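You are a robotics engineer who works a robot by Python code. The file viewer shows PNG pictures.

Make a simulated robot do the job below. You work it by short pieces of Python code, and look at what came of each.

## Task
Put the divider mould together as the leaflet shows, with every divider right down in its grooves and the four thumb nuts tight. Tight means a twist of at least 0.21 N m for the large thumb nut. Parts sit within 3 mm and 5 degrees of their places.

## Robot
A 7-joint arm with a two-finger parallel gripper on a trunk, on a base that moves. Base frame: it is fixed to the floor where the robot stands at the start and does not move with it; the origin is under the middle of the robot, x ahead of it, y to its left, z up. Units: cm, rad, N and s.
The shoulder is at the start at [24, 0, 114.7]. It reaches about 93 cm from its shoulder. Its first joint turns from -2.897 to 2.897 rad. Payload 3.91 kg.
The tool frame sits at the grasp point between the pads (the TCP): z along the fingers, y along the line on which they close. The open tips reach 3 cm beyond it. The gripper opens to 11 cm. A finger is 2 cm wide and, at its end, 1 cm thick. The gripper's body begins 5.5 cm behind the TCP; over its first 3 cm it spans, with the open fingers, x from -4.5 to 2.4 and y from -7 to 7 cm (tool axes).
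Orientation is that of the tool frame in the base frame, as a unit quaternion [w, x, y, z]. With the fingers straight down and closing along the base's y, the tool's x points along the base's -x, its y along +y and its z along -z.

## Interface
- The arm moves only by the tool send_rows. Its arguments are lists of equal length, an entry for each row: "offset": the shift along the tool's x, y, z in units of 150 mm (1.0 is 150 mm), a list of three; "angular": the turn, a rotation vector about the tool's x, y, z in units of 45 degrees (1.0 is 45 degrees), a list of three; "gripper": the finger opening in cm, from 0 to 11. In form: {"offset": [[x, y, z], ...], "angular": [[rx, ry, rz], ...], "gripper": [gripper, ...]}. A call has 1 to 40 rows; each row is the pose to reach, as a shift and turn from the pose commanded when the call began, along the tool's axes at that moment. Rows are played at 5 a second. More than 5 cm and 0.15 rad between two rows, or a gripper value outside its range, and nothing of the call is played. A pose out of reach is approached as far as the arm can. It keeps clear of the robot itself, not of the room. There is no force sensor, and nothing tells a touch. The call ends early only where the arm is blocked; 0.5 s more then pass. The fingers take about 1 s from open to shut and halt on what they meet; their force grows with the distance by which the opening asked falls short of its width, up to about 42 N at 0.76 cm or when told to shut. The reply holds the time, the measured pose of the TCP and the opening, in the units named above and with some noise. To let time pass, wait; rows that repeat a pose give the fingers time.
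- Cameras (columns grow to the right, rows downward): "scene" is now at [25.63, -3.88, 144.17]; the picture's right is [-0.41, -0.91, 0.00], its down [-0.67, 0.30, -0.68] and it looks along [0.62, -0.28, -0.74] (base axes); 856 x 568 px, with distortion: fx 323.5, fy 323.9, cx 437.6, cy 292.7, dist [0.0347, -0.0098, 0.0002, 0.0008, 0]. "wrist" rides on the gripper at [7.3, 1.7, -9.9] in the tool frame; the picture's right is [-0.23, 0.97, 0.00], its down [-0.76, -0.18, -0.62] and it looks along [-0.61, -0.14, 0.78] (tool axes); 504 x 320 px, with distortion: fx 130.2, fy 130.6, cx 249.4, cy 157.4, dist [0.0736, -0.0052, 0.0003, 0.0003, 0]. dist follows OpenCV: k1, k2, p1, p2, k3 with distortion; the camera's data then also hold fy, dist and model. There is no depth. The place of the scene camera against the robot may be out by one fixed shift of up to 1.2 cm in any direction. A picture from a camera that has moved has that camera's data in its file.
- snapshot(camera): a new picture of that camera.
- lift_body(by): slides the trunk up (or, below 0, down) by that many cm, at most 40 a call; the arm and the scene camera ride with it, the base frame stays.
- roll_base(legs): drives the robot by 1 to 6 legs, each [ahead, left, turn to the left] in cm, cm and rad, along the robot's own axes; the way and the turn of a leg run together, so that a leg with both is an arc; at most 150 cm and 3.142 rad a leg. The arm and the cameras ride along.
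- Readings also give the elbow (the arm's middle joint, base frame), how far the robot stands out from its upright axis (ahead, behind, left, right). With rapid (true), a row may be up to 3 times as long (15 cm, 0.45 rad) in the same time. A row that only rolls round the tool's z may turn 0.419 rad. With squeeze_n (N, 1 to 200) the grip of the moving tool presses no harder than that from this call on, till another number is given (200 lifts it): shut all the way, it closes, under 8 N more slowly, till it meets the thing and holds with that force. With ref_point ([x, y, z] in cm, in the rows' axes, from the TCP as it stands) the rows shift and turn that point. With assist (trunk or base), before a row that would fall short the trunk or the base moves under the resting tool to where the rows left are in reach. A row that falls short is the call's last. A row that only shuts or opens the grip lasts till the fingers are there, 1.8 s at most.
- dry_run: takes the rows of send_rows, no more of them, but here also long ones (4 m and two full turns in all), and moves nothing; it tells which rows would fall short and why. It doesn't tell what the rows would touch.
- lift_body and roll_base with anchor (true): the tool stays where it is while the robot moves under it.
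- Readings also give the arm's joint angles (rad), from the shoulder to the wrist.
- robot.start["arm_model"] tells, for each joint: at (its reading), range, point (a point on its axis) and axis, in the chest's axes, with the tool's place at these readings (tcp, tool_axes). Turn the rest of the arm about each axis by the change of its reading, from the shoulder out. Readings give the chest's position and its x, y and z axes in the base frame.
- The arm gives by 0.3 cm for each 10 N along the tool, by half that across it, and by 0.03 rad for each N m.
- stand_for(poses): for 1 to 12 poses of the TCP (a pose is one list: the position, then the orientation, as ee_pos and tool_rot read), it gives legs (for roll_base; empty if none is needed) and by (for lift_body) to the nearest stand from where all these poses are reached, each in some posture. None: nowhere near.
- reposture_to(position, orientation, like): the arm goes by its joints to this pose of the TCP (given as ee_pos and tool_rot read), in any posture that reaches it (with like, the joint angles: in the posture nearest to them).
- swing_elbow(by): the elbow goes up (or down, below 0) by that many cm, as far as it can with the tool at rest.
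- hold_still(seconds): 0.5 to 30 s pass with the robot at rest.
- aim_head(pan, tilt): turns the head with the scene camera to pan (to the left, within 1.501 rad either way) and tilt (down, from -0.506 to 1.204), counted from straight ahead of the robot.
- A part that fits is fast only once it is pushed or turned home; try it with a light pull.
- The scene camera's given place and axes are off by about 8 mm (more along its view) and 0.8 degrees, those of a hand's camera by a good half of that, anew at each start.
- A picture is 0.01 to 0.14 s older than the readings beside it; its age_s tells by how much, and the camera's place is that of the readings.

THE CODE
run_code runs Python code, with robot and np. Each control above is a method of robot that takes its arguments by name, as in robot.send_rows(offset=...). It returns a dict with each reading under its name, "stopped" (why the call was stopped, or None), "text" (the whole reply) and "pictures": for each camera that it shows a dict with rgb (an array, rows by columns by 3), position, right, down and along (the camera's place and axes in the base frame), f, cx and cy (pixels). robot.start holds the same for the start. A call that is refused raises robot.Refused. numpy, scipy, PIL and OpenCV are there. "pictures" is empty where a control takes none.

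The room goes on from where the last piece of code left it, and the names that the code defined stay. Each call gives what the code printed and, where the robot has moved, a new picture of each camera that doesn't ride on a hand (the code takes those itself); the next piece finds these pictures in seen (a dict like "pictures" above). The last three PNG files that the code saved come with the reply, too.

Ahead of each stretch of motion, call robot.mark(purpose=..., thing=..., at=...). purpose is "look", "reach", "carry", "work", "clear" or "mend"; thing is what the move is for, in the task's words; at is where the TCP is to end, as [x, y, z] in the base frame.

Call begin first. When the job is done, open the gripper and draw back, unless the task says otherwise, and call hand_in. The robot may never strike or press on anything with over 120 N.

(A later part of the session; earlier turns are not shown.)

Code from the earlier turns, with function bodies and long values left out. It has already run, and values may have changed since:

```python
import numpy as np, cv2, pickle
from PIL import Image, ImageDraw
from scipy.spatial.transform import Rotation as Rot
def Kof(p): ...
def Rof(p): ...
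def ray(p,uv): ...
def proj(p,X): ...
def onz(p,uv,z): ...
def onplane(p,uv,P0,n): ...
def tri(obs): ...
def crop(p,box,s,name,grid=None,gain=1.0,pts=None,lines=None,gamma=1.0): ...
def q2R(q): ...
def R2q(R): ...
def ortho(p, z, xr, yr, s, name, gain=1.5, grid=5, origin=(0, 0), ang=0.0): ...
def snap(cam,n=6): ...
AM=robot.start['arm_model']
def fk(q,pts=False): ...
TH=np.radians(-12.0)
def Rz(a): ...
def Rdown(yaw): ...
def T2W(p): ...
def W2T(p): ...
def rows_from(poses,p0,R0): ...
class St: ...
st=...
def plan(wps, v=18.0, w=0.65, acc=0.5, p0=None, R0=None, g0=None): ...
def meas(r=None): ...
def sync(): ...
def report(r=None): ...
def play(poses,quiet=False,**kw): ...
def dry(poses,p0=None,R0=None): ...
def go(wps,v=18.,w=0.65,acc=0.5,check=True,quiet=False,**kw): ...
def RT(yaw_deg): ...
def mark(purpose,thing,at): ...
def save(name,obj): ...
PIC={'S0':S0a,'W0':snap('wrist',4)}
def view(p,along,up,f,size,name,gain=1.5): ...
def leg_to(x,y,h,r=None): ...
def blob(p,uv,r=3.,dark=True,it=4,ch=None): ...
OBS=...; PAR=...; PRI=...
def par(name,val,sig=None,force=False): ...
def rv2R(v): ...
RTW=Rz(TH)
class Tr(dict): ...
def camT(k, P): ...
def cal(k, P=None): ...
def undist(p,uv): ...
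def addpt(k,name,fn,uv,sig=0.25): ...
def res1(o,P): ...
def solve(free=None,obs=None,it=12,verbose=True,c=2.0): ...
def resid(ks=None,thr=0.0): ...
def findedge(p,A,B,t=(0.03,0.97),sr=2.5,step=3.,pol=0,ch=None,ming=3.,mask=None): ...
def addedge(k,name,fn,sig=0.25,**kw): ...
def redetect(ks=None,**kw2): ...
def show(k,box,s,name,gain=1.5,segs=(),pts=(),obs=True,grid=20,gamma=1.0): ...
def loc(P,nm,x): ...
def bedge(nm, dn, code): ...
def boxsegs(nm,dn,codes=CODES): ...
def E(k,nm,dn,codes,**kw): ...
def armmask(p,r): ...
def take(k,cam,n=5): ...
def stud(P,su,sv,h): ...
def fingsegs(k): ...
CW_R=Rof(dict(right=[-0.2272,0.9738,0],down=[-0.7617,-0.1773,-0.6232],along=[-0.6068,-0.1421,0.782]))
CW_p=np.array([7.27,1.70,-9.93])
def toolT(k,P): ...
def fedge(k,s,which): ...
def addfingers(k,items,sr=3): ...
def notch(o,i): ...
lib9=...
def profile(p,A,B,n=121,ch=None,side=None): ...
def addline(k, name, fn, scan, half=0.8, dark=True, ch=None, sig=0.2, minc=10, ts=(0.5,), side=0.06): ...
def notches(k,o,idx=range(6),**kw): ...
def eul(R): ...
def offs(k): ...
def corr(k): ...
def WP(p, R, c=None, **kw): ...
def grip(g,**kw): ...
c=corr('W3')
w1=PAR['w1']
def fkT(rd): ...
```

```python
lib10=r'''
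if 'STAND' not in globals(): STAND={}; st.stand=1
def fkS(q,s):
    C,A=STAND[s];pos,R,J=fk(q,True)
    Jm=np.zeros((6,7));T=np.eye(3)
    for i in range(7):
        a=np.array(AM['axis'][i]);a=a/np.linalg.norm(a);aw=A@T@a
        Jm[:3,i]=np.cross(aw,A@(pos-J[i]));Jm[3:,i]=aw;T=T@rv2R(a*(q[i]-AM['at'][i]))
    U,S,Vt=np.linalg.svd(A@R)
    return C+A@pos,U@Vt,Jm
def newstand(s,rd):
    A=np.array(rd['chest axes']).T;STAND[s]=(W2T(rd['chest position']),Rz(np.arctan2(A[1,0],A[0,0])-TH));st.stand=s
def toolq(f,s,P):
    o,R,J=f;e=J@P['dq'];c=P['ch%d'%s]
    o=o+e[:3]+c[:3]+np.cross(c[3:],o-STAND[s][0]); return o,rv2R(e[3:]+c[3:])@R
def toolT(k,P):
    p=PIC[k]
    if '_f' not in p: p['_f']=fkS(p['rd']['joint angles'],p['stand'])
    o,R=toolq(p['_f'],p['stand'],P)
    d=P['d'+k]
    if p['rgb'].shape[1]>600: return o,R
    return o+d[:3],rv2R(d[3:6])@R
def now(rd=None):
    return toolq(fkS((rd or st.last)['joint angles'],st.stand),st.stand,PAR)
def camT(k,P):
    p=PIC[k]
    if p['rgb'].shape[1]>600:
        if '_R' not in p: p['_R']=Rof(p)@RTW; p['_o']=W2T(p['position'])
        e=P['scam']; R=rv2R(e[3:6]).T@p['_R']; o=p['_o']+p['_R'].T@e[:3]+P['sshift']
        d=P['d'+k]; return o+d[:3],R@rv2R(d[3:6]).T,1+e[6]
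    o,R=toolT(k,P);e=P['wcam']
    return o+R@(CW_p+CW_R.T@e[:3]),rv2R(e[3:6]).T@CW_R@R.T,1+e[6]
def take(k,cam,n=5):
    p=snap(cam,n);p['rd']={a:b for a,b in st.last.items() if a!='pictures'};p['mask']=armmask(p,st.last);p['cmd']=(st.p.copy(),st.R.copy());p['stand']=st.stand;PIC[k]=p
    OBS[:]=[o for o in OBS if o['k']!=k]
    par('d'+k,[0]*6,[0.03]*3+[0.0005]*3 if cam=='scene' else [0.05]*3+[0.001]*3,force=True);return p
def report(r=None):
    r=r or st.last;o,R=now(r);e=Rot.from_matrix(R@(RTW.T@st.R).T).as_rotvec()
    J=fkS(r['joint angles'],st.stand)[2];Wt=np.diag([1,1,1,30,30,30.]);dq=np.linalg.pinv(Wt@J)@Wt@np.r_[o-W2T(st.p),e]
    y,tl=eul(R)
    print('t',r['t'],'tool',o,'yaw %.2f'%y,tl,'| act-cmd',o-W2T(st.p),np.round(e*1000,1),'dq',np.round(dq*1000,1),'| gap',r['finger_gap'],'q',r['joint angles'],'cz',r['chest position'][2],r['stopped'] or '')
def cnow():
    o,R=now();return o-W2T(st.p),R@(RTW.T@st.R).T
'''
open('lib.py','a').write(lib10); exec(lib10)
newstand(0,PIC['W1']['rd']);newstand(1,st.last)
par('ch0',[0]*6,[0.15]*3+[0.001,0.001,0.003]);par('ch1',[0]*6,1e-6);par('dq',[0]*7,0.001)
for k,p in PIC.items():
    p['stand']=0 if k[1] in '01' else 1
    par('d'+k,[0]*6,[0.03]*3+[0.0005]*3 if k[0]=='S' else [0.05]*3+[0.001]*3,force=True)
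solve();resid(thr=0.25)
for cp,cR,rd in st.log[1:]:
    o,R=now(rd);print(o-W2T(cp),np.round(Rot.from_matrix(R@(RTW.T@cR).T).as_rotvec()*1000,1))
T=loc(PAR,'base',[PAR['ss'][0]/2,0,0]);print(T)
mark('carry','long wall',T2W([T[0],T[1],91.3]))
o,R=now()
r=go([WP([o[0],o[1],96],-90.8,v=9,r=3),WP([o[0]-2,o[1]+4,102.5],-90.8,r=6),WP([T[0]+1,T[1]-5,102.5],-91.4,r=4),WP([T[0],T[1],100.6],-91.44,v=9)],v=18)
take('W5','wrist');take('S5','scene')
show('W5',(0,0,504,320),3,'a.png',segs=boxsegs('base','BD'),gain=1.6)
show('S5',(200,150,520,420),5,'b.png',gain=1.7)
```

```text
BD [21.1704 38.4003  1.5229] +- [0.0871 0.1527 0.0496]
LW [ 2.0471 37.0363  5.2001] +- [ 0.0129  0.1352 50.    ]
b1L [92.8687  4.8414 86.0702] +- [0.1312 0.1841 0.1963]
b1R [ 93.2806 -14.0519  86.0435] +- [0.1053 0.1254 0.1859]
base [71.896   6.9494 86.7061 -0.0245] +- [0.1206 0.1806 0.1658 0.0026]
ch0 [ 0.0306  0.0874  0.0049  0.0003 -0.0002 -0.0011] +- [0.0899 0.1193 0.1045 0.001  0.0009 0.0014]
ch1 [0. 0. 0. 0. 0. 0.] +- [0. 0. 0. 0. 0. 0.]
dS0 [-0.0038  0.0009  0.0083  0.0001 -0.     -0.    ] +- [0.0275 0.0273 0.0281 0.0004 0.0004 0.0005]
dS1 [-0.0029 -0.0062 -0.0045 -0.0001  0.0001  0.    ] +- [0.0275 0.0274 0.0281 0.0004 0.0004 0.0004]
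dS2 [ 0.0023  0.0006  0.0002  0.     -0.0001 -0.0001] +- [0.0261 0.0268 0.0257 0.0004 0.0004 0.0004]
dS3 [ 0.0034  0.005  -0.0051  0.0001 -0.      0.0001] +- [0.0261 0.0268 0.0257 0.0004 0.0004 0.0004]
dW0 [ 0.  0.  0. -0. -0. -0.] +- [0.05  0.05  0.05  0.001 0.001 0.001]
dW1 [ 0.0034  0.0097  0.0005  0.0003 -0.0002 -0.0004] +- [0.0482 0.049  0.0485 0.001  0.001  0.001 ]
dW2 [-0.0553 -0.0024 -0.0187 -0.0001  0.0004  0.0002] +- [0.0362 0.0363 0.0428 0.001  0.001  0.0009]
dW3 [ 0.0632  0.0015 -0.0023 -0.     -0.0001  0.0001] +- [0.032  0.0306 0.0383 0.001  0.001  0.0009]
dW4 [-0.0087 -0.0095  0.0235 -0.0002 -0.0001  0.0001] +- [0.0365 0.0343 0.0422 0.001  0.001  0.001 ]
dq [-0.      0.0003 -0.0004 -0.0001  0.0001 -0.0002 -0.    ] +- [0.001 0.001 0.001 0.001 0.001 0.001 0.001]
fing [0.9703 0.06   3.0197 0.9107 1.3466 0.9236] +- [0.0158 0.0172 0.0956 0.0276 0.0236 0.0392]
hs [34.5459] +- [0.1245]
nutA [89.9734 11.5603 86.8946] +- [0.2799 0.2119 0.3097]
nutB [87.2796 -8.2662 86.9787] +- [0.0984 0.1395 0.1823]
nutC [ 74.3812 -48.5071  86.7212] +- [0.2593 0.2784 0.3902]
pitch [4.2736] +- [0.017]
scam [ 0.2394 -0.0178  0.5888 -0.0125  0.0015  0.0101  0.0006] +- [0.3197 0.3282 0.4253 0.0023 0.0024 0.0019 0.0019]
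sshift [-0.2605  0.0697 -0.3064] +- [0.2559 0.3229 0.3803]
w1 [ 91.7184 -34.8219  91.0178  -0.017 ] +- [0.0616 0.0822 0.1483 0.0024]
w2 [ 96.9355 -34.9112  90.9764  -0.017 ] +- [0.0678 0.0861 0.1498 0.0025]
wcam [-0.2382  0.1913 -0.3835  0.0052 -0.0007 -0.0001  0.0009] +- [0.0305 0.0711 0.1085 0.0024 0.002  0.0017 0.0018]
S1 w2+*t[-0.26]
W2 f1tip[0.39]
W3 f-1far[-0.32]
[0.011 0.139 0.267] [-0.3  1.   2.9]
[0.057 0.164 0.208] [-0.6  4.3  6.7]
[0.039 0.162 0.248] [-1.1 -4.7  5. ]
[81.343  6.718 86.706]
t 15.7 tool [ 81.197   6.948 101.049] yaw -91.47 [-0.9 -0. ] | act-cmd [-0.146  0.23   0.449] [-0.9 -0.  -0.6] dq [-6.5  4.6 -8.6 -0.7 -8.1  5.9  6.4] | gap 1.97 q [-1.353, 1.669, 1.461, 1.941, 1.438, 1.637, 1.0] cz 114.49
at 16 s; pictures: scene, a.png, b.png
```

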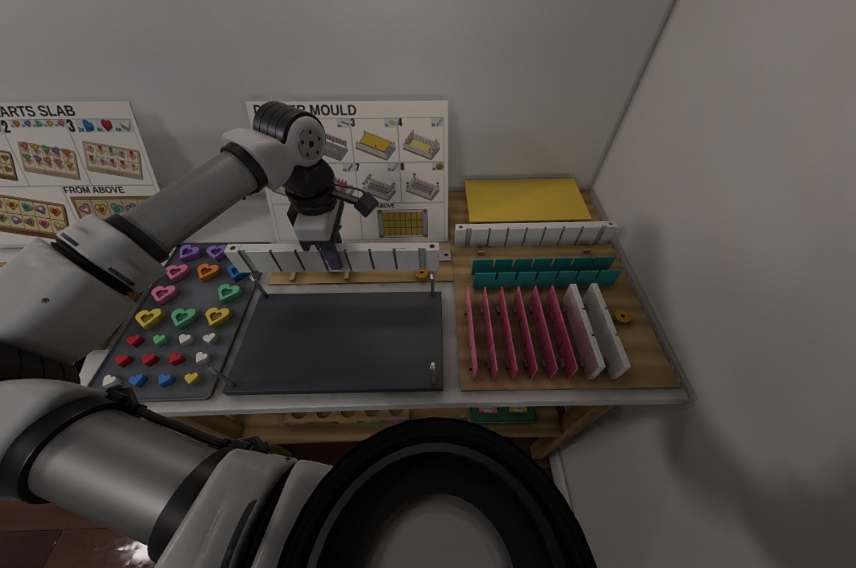

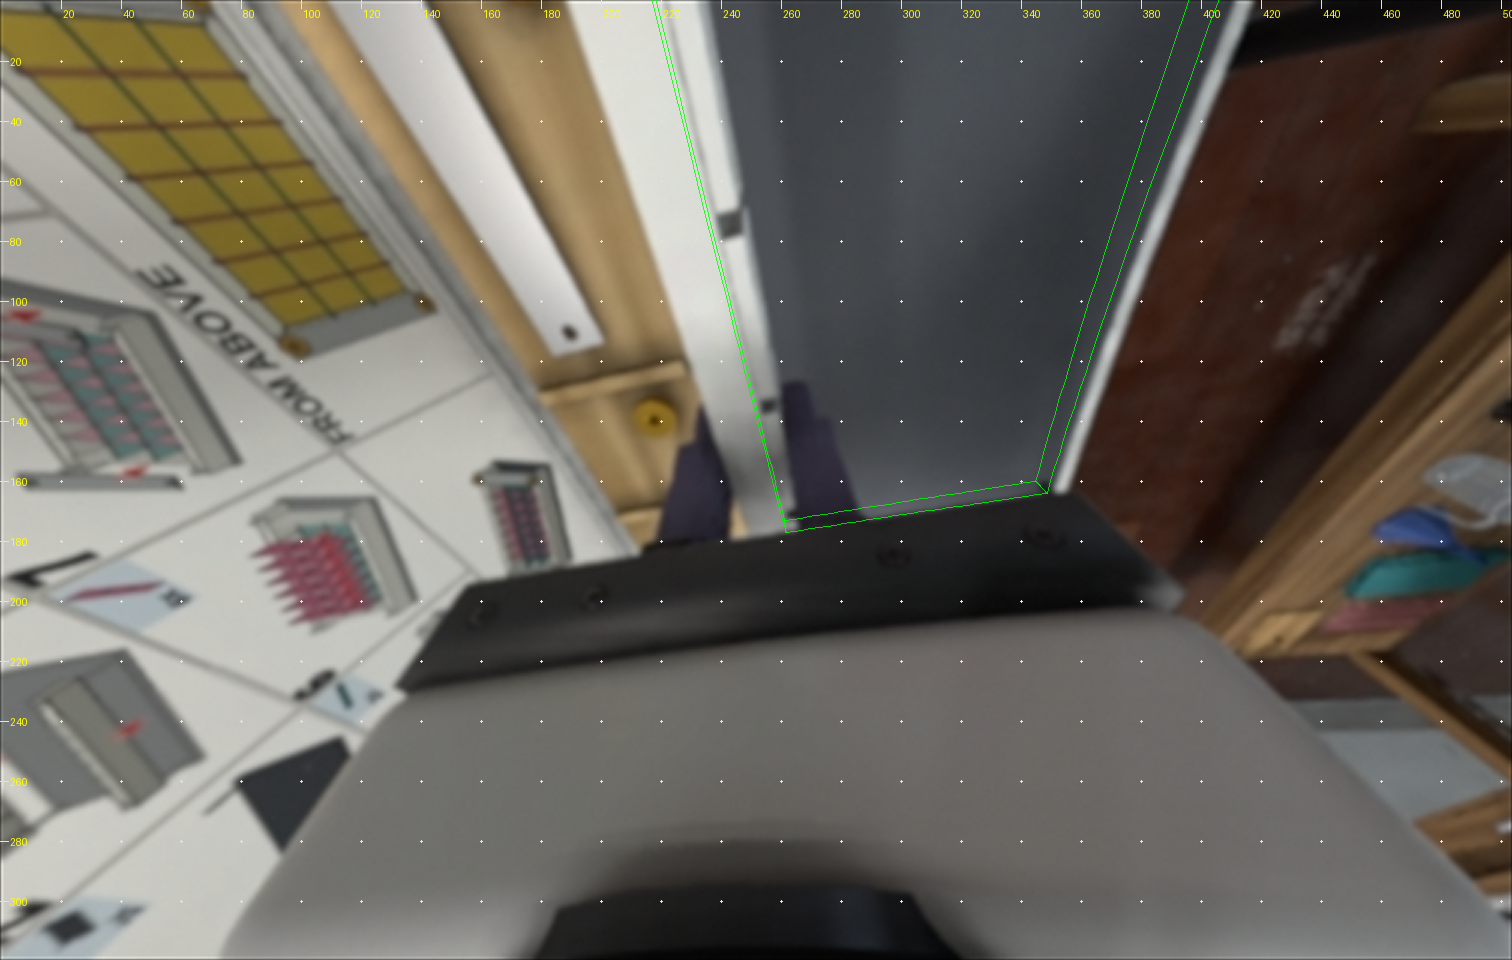

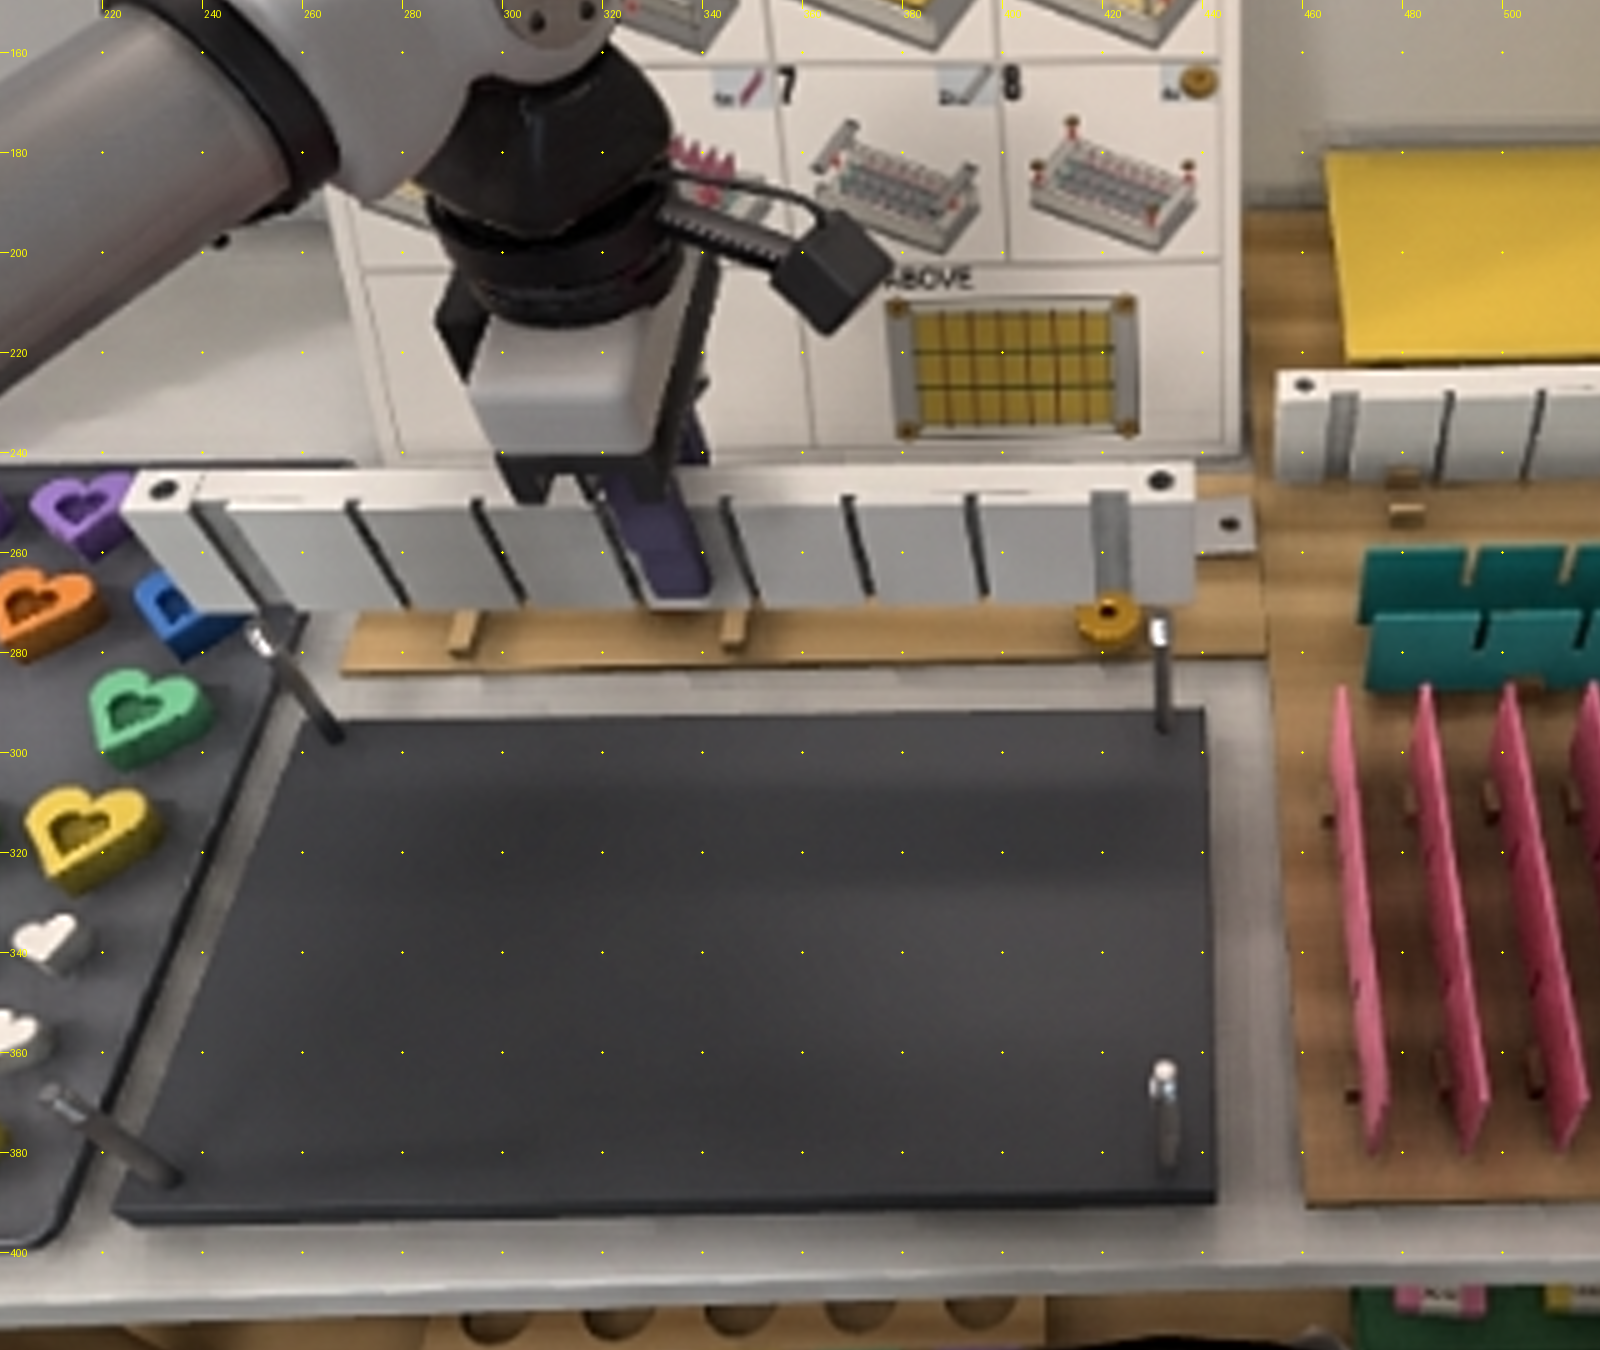

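```python
print(PIC['S5']['position'],PIC['S5']['right'],PIC['S5']['along'],st.last['text'])
lib11=r'''
HR=Rdown(-np.pi/2).T
def pose(P,nm):
    if isinstance(nm,tuple):
        q=P[nm[1]]
        o,R=toolT(nm[0],P) if nm[0] else now()
        H=R@HR; return o+H@q[:3],H@rv2R([q[4],q[5],0])@rv2R([0,0,q[3]])
    q=P[nm];R=rv2R([0,0,q[3]])
    if len(q)>4: R=rv2R([q[4],q[5],0])@R
    return q[:3],R
def loc(P,nm,x):
    o,R=pose(P,nm);return o+np.asarray(x,float)@R.T
def nstr(nm): return nm[1] if isinstance(nm,tuple) else nm
def E(k,nm,dn,codes,**kw):
    return [addedge(k,nstr(nm)+c,bedge(nm,dn,c),**kw) for c in codes.split()]
def notches(k,o,idx=range(6),**kw):
    out=[]
    for i in idx:
        fn=lambda P,i=i:loc(P,o,[[-1.0,(i-2.5)*P['pitch'][0],0],[-0.58,(i-2.5)*P['pitch'][0],0]])
        out.append(addline(k,nstr(o)+'n%d'%i,fn,pose(PAR,o)[1][:,1],**kw))
    return out
def holes(k,o,sgs=(1,-1),r=2.3,sig=0.15):
    for sg in sgs:
        fn=lambda P,sg=sg:loc(P,o,[0,sg*P['hs'][0]/2,0])
        addpt(k,nstr(o)+'h%d'%sg,fn,blob(PIC[k],proj(cal(k),fn(PAR)),r),sig)
def fkS(q,s,dc=0):
    C,A=STAND[s][:2];pos,R,J=fk(q,True)
    Jm=np.zeros((6,7));T=np.eye(3)
    for i in range(7):
        a=np.array(AM['axis'][i]);a=a/np.linalg.norm(a);aw=A@T@a
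        Jm[:3,i]=np.cross(aw,A@(pos-J[i]));Jm[3:,i]=aw;T=T@rv2R(a*(q[i]-AM['at'][i]))
    U,S,Vt=np.linalg.svd(A@R)
    return C+dc+A@pos,U@Vt,Jm
def headpos():
    return W2T(robot.snapshot(camera='scene')['pictures']['scene']['position'])
def dchest(rd):
    if 'dc' not in rd: rd['dc']=headpos()-st.head0
    return rd['dc']
def toolT(k,P):
    p=PIC[k]
    if '_f' not in p: p['_f']=fkS(p['rd']['joint angles'],p['stand'],p['rd'].get('dc',0))
    o,R=toolq(p['_f'],p['stand'],P)
    if p['rgb'].shape[1]>600: return o,R
    d=P['d'+k]
    return o+d[:3],rv2R(d[3:6])@R
def now(rd=None):
    rd=rd or st.last
    return toolq(fkS(rd['joint angles'],st.stand,dchest(rd) if rd is st.last else rd.get('dc',0)),st.stand,PAR)
def take(k,cam,n=5):
    dchest(st.last)
    p=snap(cam,n);p['rd']={a:b for a,b in st.last.items() if a!='pictures'};p['mask']=armmask(p,st.last);p['cmd']=(st.p.copy(),st.R.copy());p['stand']=st.stand;PIC[k]=p
    OBS[:]=[o for o in OBS if o['k']!=k]
    par('d'+k,[0]*6,[0.03]*3+[0.0005]*3 if cam=='scene' else [0.05]*3+[0.001]*3,force=True);return p
def studline(k,su,sv,h=(1.5,4.5),dark=True,**kw):
    fn=lambda P:np.array([stud(P,su,sv,h[0]),stud(P,su,sv,h[1])])
    d=stud(PAR,su,sv,3)-cal(k)['position'];sc=np.array([-d[1],d[0],0]);sc/=np.linalg.norm(sc)
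    return addline(k,'st%d%d'%(su,sv),fn,sc,half=0.9,dark=dark,ts=np.linspace(0,1,7),side=0.15,**kw)
'''
open('lib.py','a').write(lib11); exec(lib11)
st.head0=W2T(PIC['S3']['position'])
print(dchest(st.last)); PIC['W5']['rd']['dc']=st.last['dc']; PIC['W5'].pop('_f',None); report()
par('h1',[-0.03,0,0.55,0,0,0],[0.1,0.3,0.3,0.01,0.02,0.02],force=True)
H5=('W5','h1');H4=('W4','h1')
for nm in('nutB','b1R','nutC'): addpt('S5',nm,(lambda P,nm=nm:P[nm]),blob(PIC['S5'],proj(cal('S5'),PAR[nm]),2),0.25)
addpt('W5','b1L',lambda P:P['b1L'],blob(PIC['W5'],proj(cal('W5'),PAR['b1L']),3.5),0.25)
addpt('W5','nutA',lambda P:P['nutA'],blob(PIC['W5'],proj(cal('W5'),PAR['nutA']),2.5),0.25)
holes('S5','w2');holes('S5',H5,r=3)
m5=PIC['S5']['mask'];
for it in range(3):
    E('S5','w2','LW','+*t -*t',sr=1.5,ming=6);E('S5','base','BD','+*t *+t *-t',sr=2,ming=6); E('S5','base','BD','-*b',sr=2,ming=6);E('S5','base','BD','-*t',sr=1.5,ming=2)
    E('S5',H5,'LW','-*t -*b',sr=2,ming=5);E('S5',H5,'LW','+*t',sr=2,ming=5,t=(0.7,0.97));E('S5',H5,'LW','-+* --*',sr=2,ming=5,t=(0.1,0.9))
    E('W5','base','BD','-*t',sr=3,ming=6)
    E('W5',H5,'LW','+*t',sr=3,ming=6);E('W5',H5,'LW','-*t',sr=2,ming=6,t=(0.42,0.7));print(notches('W5',H5))
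    print([studline(k,1,-1,h=(2.0,4.5)) for k in('S0','S1','S2','S3','S5')],[studline(k,1,1,h=(1.0,3.0)) for k in('S0','S2','S3','S5')])
    solve(verbose=False)
solve();resid(thr=0.25)
show('W5',(130,0,430,200),5,'a.png',gain=1.6)
show('S5',(200,220,460,410),6.5,'b.png',gain=1.7,pts=[stud(PAR,a,b,h) for a in(1,-1) for b in (1,-1) for h in(0,7.5)])
```

```text
[ 37.25 -18.41 143.04] [-0.236 -0.972  0.   ] [ 0.589 -0.143 -0.796] t: 15.7
ee_pos: [80.89, -10.06, 100.67]
tool_rot: [-0.001, -0.619, 0.785, 0.001]
finger_gap: 1.97
joint angles: [-1.353, 1.669, 1.461, 1.941, 1.438, 1.637, 1.0]
elbow: [53.58, 13.34, 118.19]
joints allow a turn about the tool's z of: [1.92, -4.014]
trunk travel left (down, up): [-66.2, 2.1]
robot x, y, heading: [11.99, -12.72, -0.208]
stands out: [72.5, 34.0, 41.0, 34.0]
chest position: [25.77, -15.66, 114.49]
chest axes: [[0.9784, -0.2065, -0.0003], [0.2065, 0.9784, -0.0001], [0.0003, 0.0, 1.0]]
head pan, tilt: [-0.03, 0.92]
[ 0.027  0.016 -0.21 ]
t 15.7 tool [ 81.224   6.964 100.839] yaw -91.47 [-0.9 -0. ] | act-cmd [-0.119  0.246  0.239] [-0.9 -0.  -0.6] dq [-6.2  2.  -4.8 -0.7 -4.3  3.3  6.8] | gap 1.97 q [-1.353, 1.669, 1.461, 1.941, 1.438, 1.637, 1.0] cz 114.49 
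[None, 0.44, None, None, None, None]
[0.61, 0.62, None, None, 0.64] [0.76, 0.77, 0.76, 0.75]
[None, 0.43, None, None, None, None]
[0.62, 0.62, None, None, 0.65] [0.77, 0.79, 0.78, 0.79]
[None, 0.43, None, None, None, None]
[0.62, 0.62, None, None, 0.65] [0.77, 0.79, 0.79, 0.81]
BD [21.2967 38.6428  1.5382] +- [0.0501 0.077  0.0448]
LW [ 2.052  37.3158  5.4632] +- [0.0111 0.0609 0.0813]
b1L [92.8033  5.143  85.9921] +- [0.103  0.1065 0.1714]
b1R [ 93.2595 -13.8659  85.9381] +- [0.0975 0.0877 0.1617]
base [71.6853  7.2531 86.6291 -0.0227] +- [0.0723 0.0876 0.1306 0.002 ]
ch0 [-0.075   0.1863  0.0881  0.0002 -0.0002 -0.0008] +- [0.0715 0.1049 0.086  0.001  0.0009 0.0013]
ch1 [0. 0. 0. 0. 0. 0.] +- [0. 0. 0. 0. 0. 0.]
dS0 [-0.0116  0.0029  0.0137  0.0001  0.      0.    ] +- [0.0272 0.0268 0.0275 0.0004 0.0004 0.0004]
dS1 [-0.005  -0.0053 -0.0037 -0.0001  0.0001  0.0001] +- [0.0272 0.0269 0.0278 0.0004 0.0004 0.0004]
dS2 [ 0.0065 -0.0011 -0.0033 -0.     -0.     -0.0001] +- [0.0243 0.0261 0.0243 0.0004 0.0004 0.0004]
dS3 [ 0.0091  0.0023 -0.01    0.      0.      0.0001] +- [0.0245 0.026  0.0243 0.0004 0.0004 0.0004]
dS5 [-0.0005  0.0028  0.0018 -0.     -0.0001 -0.0002] +- [0.0245 0.0259 0.0247 0.0004 0.0004 0.0004]
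dW0 [ 0. -0.  0. -0. -0. -0.] +- [0.05  0.05  0.05  0.001 0.001 0.001]
dW1 [-0.0083  0.0207  0.0098  0.0002 -0.     -0.0006] +- [0.0478 0.0486 0.0481 0.001  0.001  0.0009]
dW2 [-0.0641 -0.0225  0.0046 -0.0001  0.0004  0.0003] +- [0.0355 0.0348 0.0399 0.001  0.001  0.0009]
dW3 [ 0.0552  0.0098 -0.0081 -0.0001 -0.0001  0.0002] +- [0.0314 0.0302 0.0375 0.001  0.001  0.0009]
dW4 [-0.014   0.0116  0.0086 -0.0003 -0.0001  0.0003] +- [0.0358 0.0331 0.0399 0.001  0.001  0.001 ]
dW5 [ 0.0353 -0.024  -0.0109  0.0003 -0.0004  0.0002] +- [0.0457 0.0472 0.0442 0.001  0.001  0.001 ]
dq [ 0.0001  0.0003 -0.0009 -0.0003  0.     -0.0005 -0.0004] +- [0.001  0.0009 0.0009 0.001  0.001  0.001  0.001 ]
fing [0.9686 0.0623 3.025  0.9118 1.3512 0.9222] +- [0.0158 0.0169 0.0921 0.0274 0.0234 0.0389]
h1 [-0.0674 -0.0134  0.6631 -0.006  -0.005   0.0005] +- [0.0251 0.0432 0.1354 0.0037 0.0039 0.0118]
hs [34.8232] +- [0.0546]
nutA [89.8886 11.9093 86.7901] +- [0.1235 0.1194 0.1906]
nutB [87.2128 -8.0509 86.8858] +- [0.0841 0.0874 0.1542]
nutC [ 74.275  -48.6161  86.6427] +- [0.2404 0.2639 0.3734]
pitch [4.2885] +- [0.0129]
scam [ 0.386  -0.0693  0.1393 -0.0128  0.0021  0.0088  0.    ] +- [0.2627 0.3056 0.3616 0.0021 0.0013 0.0015 0.0019]
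ss [18.8127] +- [0.0834]
sshift [-0.403   0.4499 -0.398 ] +- [0.2226 0.2633 0.3677]
w1 [ 91.7262 -34.8027  90.9577  -0.015 ] +- [0.0602 0.0774 0.1277 0.002 ]
w2 [ 96.9623 -34.8811  90.9283  -0.0152] +- [0.0657 0.0822 0.1301 0.0021]
wcam [-0.2568  0.1357 -0.3845  0.0016  0.0005 -0.0014  0.0007] +- [0.0282 0.0656 0.1017 0.0019 0.0019 0.0016 0.0018]
W1 base*-t[0.37]
S1 w2+*t[-0.25]
W0 f1tip[-0.37]
W2 f1tip[0.33]
W3 f-1far[-0.31]
at 16 s; pictures: a.png, b.png
```

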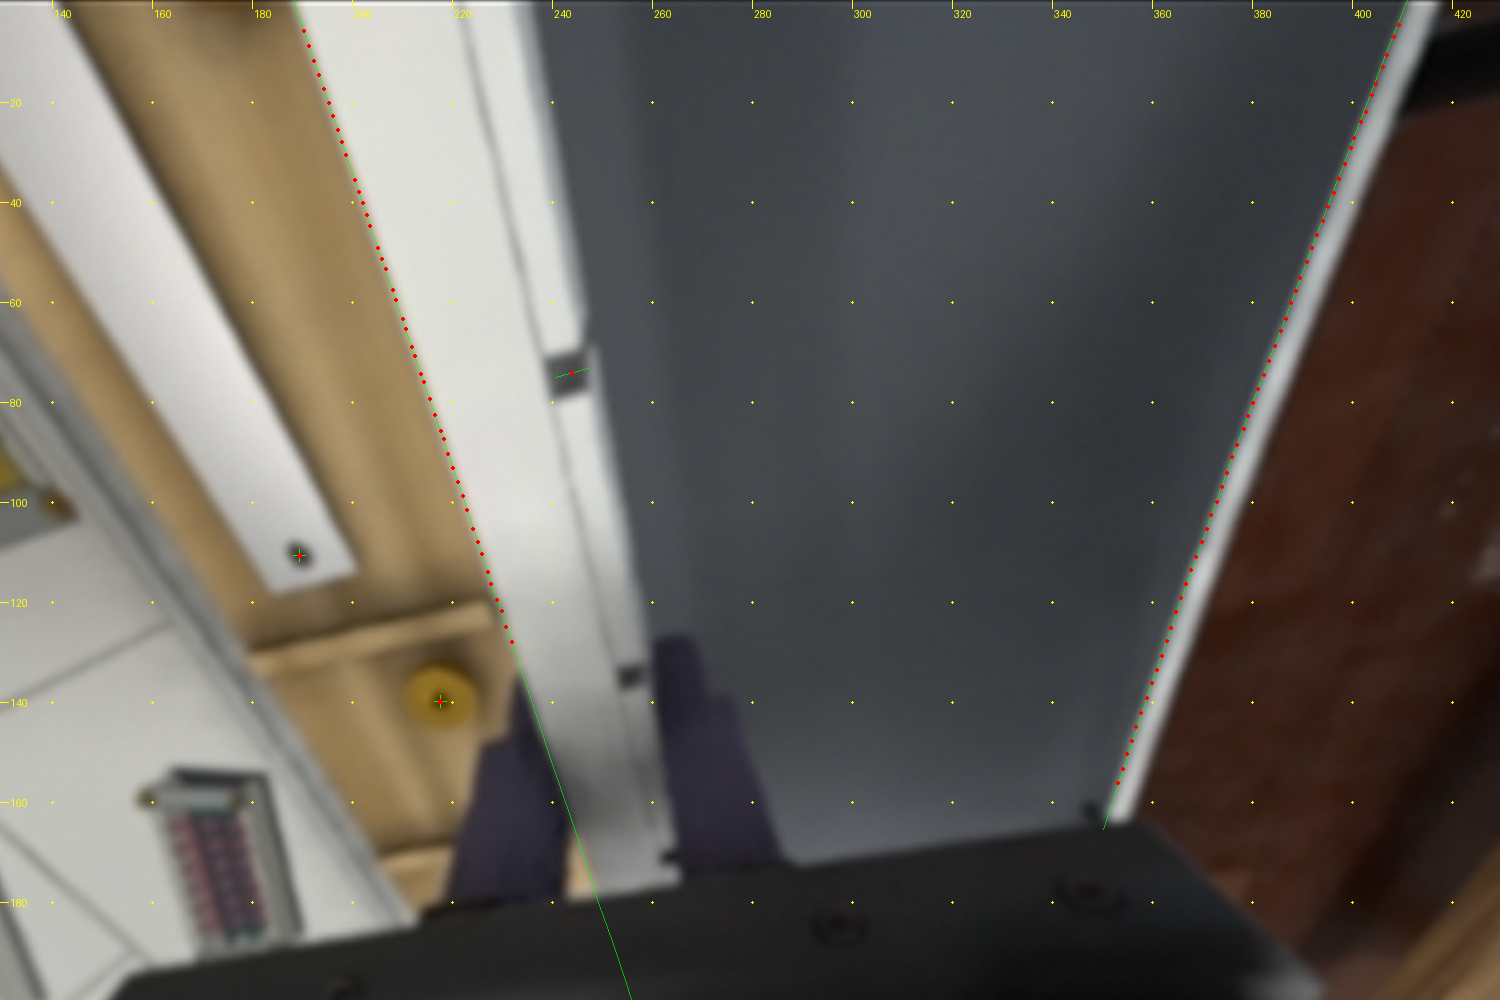

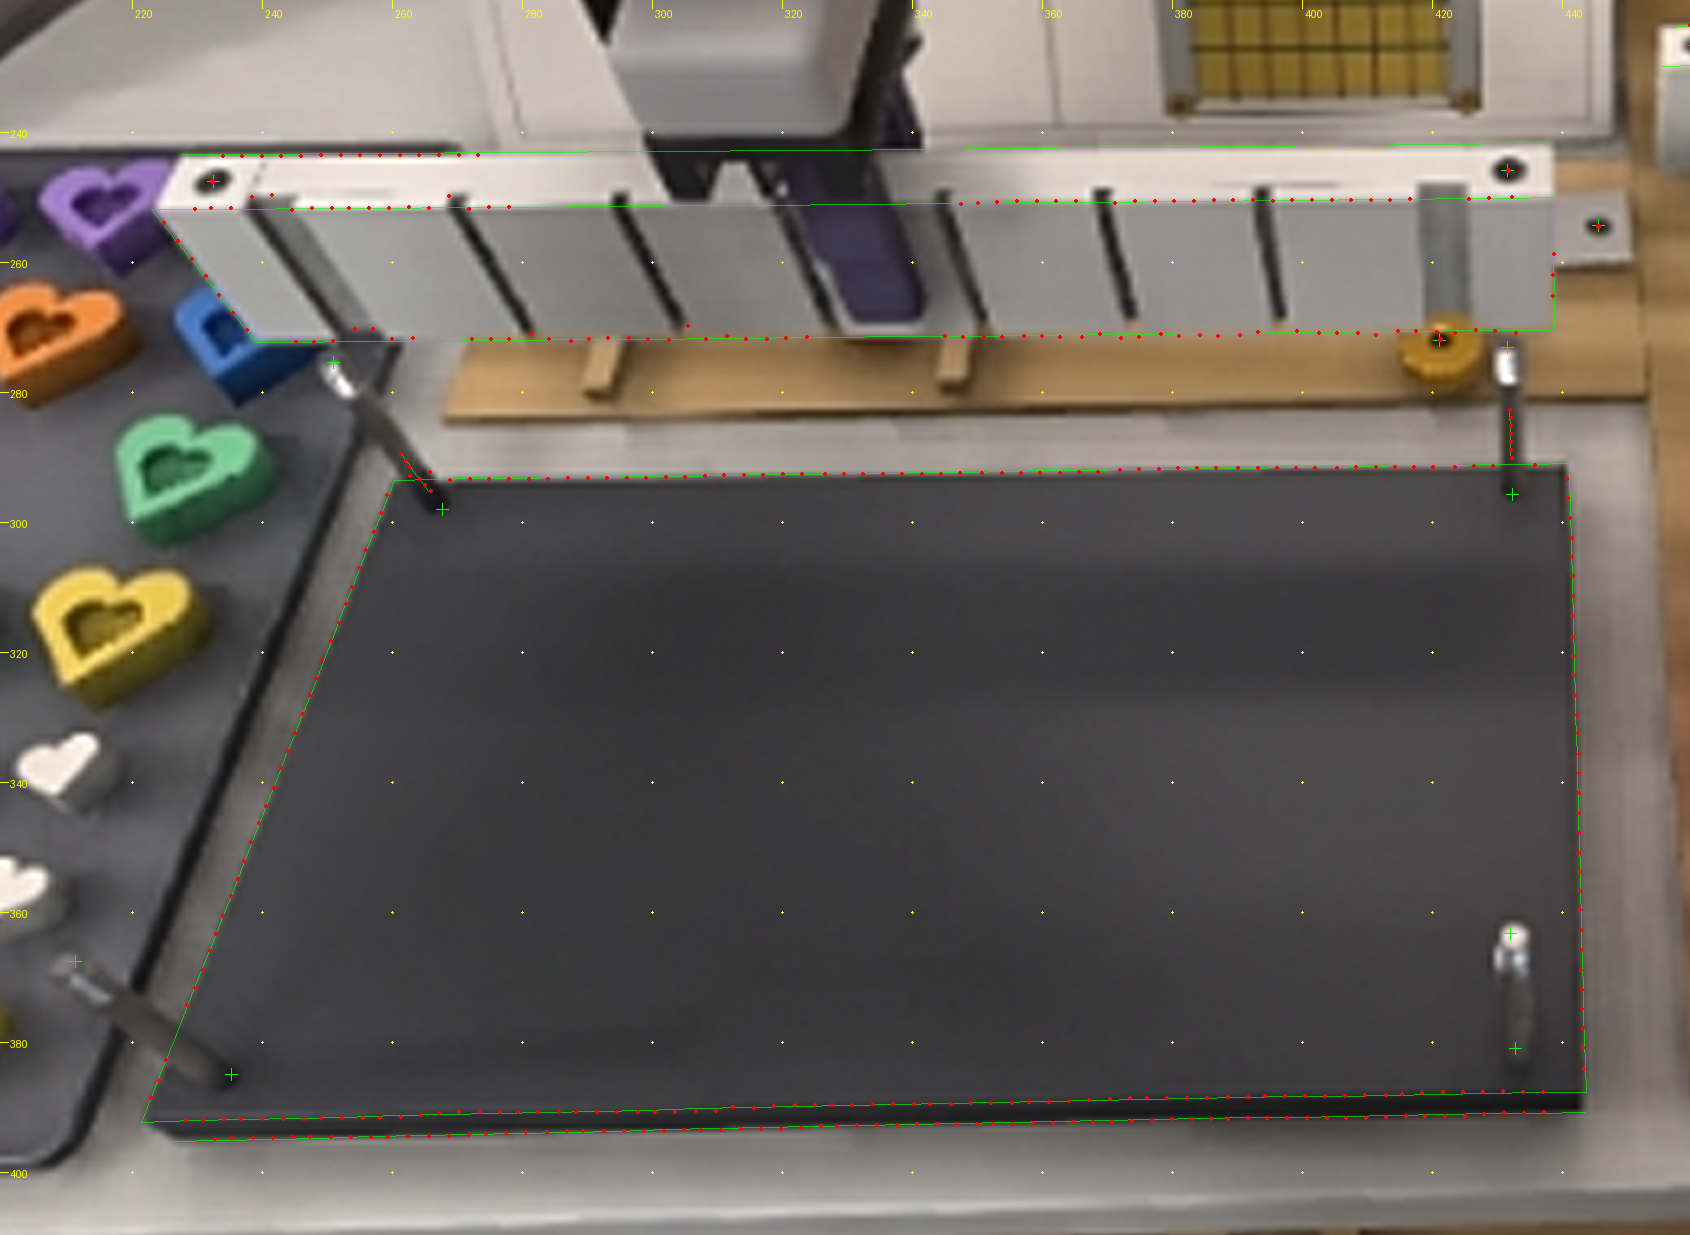

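```python
src=open('lib.py').read()
lib12=r'''
def addcon(name,fn,sig,k='C'):
    OBS[:]=[o for o in OBS if not(o['k']==k and o['name']==name)]
    OBS.append(dict(k=k,name=name,fn=fn,kind='c',sig=sig))
def res1(o,P):
    if o['kind']=='c': return np.atleast_1d(o['fn'](P))
    c,R,s=camT(o['k'],P); f=PIC[o['k']]['f']
    X=(o['fn'](P)-c)@R.T
    if o['kind']=='p': return (X[:2]/X[2]*s-o['n'][0])*f
    a,b=X;l=np.array([a[1]*b[2]-a[2]*b[1],a[2]*b[0]-a[0]*b[2],a[0]*b[1]-a[1]*b[0]]); l=l/np.hypot(l[0],l[1])
    return (o['n']@l[:2]+l[2]*s)*f
def solve(free=None,obs=None,it=8,verbose=False,c=2.0):
    obs=OBS if obs is None else obs
    for o in obs:
        if 'dep' not in o: T=Tr(PAR); res1(o,T); o['dep']=T.used
    names=sorted(set().union(*[o['dep'] for o in obs])) if free is None else list(free)
    obs=[o for o in obs if o['dep']&set(names)]
    idx={};n=0
    for nm in names: idx[nm]=n;n+=len(PAR[nm])
    JJ={}
    for itn in range(it):
        H=np.zeros((n,n));g=np.zeros(n)
        for nm in names:
            m,s=PRI[nm];i=idx[nm];L=len(m); H[range(i,i+L),range(i,i+L)]+=1/s**2; g[i:i+L]+=(PAR[nm]-m)/s**2
        for io,o in enumerate(obs):
            r=res1(o,PAR)
            if 'J' not in o or np.abs(r-o['r0']).max()>0.5 or any(nm in idx and nm not in o['J'] for nm in o['dep']):
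                o['J']={};o['r0']=r
                for nm in o['dep']:
                    if nm not in idx: continue
                    a=PAR[nm];J=[]
                    for j in range(len(a)):
                        if PRI[nm][1][j]<1e-5: J.append(0*r);continue
                        a[j]+=1e-5;J.append((res1(o,PAR)-r)/1e-5);a[j]-=1e-5
                    o['J'][nm]=np.array(J).T
            nms=[nm for nm in o['J'] if nm in idx];J=np.hstack([o['J'][nm] for nm in nms]);cols=np.concatenate([idx[nm]+np.arange(len(PAR[nm])) for nm in nms])
            if o['kind']=='p': w=np.ones(2)/o['sig']**2/(1+(np.linalg.norm(r)/o['sig']/c)**2)
            elif o['kind']=='c': w=np.ones(len(r))/np.array(o['sig'])**2
            else: w=1/o['sig']**2/(1+(r/o['sig']/c)**2)*min(1,3/len(r))
            H[np.ix_(cols,cols)]+=J.T@(J*w[:,None]); g[cols]+=J.T@(w*r)
        d=-np.linalg.solve(H,g)
        for nm in names: PAR[nm]+=d[idx[nm]:idx[nm]+len(PAR[nm])]
        if np.abs(d).max()<5e-4: break
    st.C=np.linalg.inv(H);st.idx=idx;C=np.sqrt(np.diag(st.C))
    if verbose:
        for nm in names:
            if verbose is True or nm in verbose: print(nm,np.array2string(PAR[nm],precision=4),'+-',np.array2string(C[idx[nm]:idx[nm]+len(PAR[nm])],precision=4))
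def unc(fn):
    T=Tr(PAR);r=np.atleast_1d(fn(T));J=np.zeros((len(r),len(st.C)))
    for nm in T.used:
        if nm not in st.idx: continue
        a=PAR[nm]
        for j in range(len(a)): a[j]+=1e-5;J[:,st.idx[nm]+j]=(fn(PAR)-r)/1e-5;a[j]-=1e-5
    return r,np.sqrt(np.diag(J@st.C@J.T))
def resid(ks=None,thr=0.0):
    out={}
    for o in OBS:
        if ks and o['k'] not in ks: continue
        r=res1(o,PAR); m=r if o['kind'] in 'pc' else np.array([np.median(r)])
        if np.abs(m).max()>=thr or (o['kind']=='c' and np.abs(m/o['sig']).max()>1.5): out.setdefault(o['k'],[]).append('%s%s'%(o['name'],np.array2string(m,precision=2)))
    for k,v in out.items(): print(k,' '.join(v))
'''
open('lib.py','a').write(lib12); exec(lib12)
addcon('ss',lambda P:np.linalg.norm(P['b1L']-P['b1R'])-P['ss'][0],0.02)
addcon('barlevel',lambda P:P['b1L'][2]-P['b1R'][2],0.02)
addcon('nutz',lambda P:np.array([P['nutA'][2]-P['nutB'][2],P['nutC'][2]-P['nutB'][2]]),0.03)
addcon('wz',lambda P:P['w1'][2]-P['w2'][2],0.02)
addcon('h1rest',lambda P:loc(P,H4,[[0,17,0],[0,-17,0]])[:,2]-P['w1'][2],0.06)
addcon('h1v',lambda P:loc(P,H4,[0,0,0])[1]-P['w1'][1],0.05)
E('W5',H5,'LW','-*b',sr=2,ming=4,t=(0.2,0.45))
print([studline(k,-1,1,h=(3.0,5.0),minc=5) for k in('S0','S2','S3','S5')])
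par('sh',7.7)
solve(verbose=['BD','LW','base','h1','hs','ss','w1','wcam','pitch']);resid(thr=0.25)
for sg in(1,-1): print(sg,*unc(lambda P:loc(P,H5,[0,sg*P['hs'][0]/2,-P['LW'][2]])-stud(P,1,sg,7.7)))
print(pose(PAR,H5))
sp=[stud(PAR,a,b,h) for a in(1,-1) for b in (1,-1) for h in(0,5.5,7.7)]
ims=[show('S5',b,16,None,gain=1.7,pts=sp,obs=False,grid=10) for b in [(235,255,280,305),(410,255,455,305),(200,350,245,400),(410,345,455,395)]]
def tile(ims,nc,name):
    w=max(i.size[0] for i in ims);h=max(i.size[1] for i in ims);nr=(len(ims)+nc-1)//nc;T=Image.new('RGB',(w*nc,h*nr))
    for j,i in enumerate(ims): T.paste(i,((j%nc)*w,(j//nc)*h))
    T.save(name)
tile(ims,2,'a.png')
show('W1',(340,65,400,110),18,'b.png',gain=1.7,pts=sp,obs=False,grid=10)
```

```text
[0.69, 0.54, 0.54, 0.47]
BD [21.3297 38.6367  1.5243] +- [0.0439 0.0692 0.0442]
LW [ 2.0508 37.3497  5.5066] +- [0.0109 0.0596 0.0568]
base [71.6464  7.276  86.5947 -0.0223] +- [0.0654 0.0861 0.1283 0.0019]
h1 [-0.0515  0.0102  0.5527 -0.0022  0.0002 -0.0083] +- [0.0201 0.0416 0.1179 0.0026 0.0022 0.0045]
hs [34.8535] +- [0.0533]
pitch [4.2908] +- [0.0126]
ss [18.9032] +- [0.0397]
w1 [ 91.7141 -34.8001  90.9327  -0.0149] +- [0.0593 0.0766 0.1262 0.0019]
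wcam [-0.2612  0.1542 -0.4     0.0022  0.0008 -0.0014  0.0007] +- [0.0272 0.065  0.1011 0.0019 0.0018 0.0015 0.0018]
S1 b1L[ 0.26 -0.13]
S0 base*+t[0.27] st-11[-0.68]
W1 base*-t[0.42]
W0 f1tip[-0.37]
W2 f1tip[0.33]
W3 f-1far[-0.31]
S5 h1+*t[-0.26] st-11[0.35]
S3 st-11[0.32]
1 [ 0.257 -0.13   1.567] [0.046 0.025 0.074]
-1 [ 0.097 -0.126  1.612] [0.057 0.025 0.076]
(array([ 81.224,   6.945, 101.391]), array([[ 1.   ,  0.027, -0.009],
       [-0.027,  1.   ,  0.002],
       [ 0.009, -0.001,  1.   ]]))
at 16 s; pictures: a.png, b.png
```

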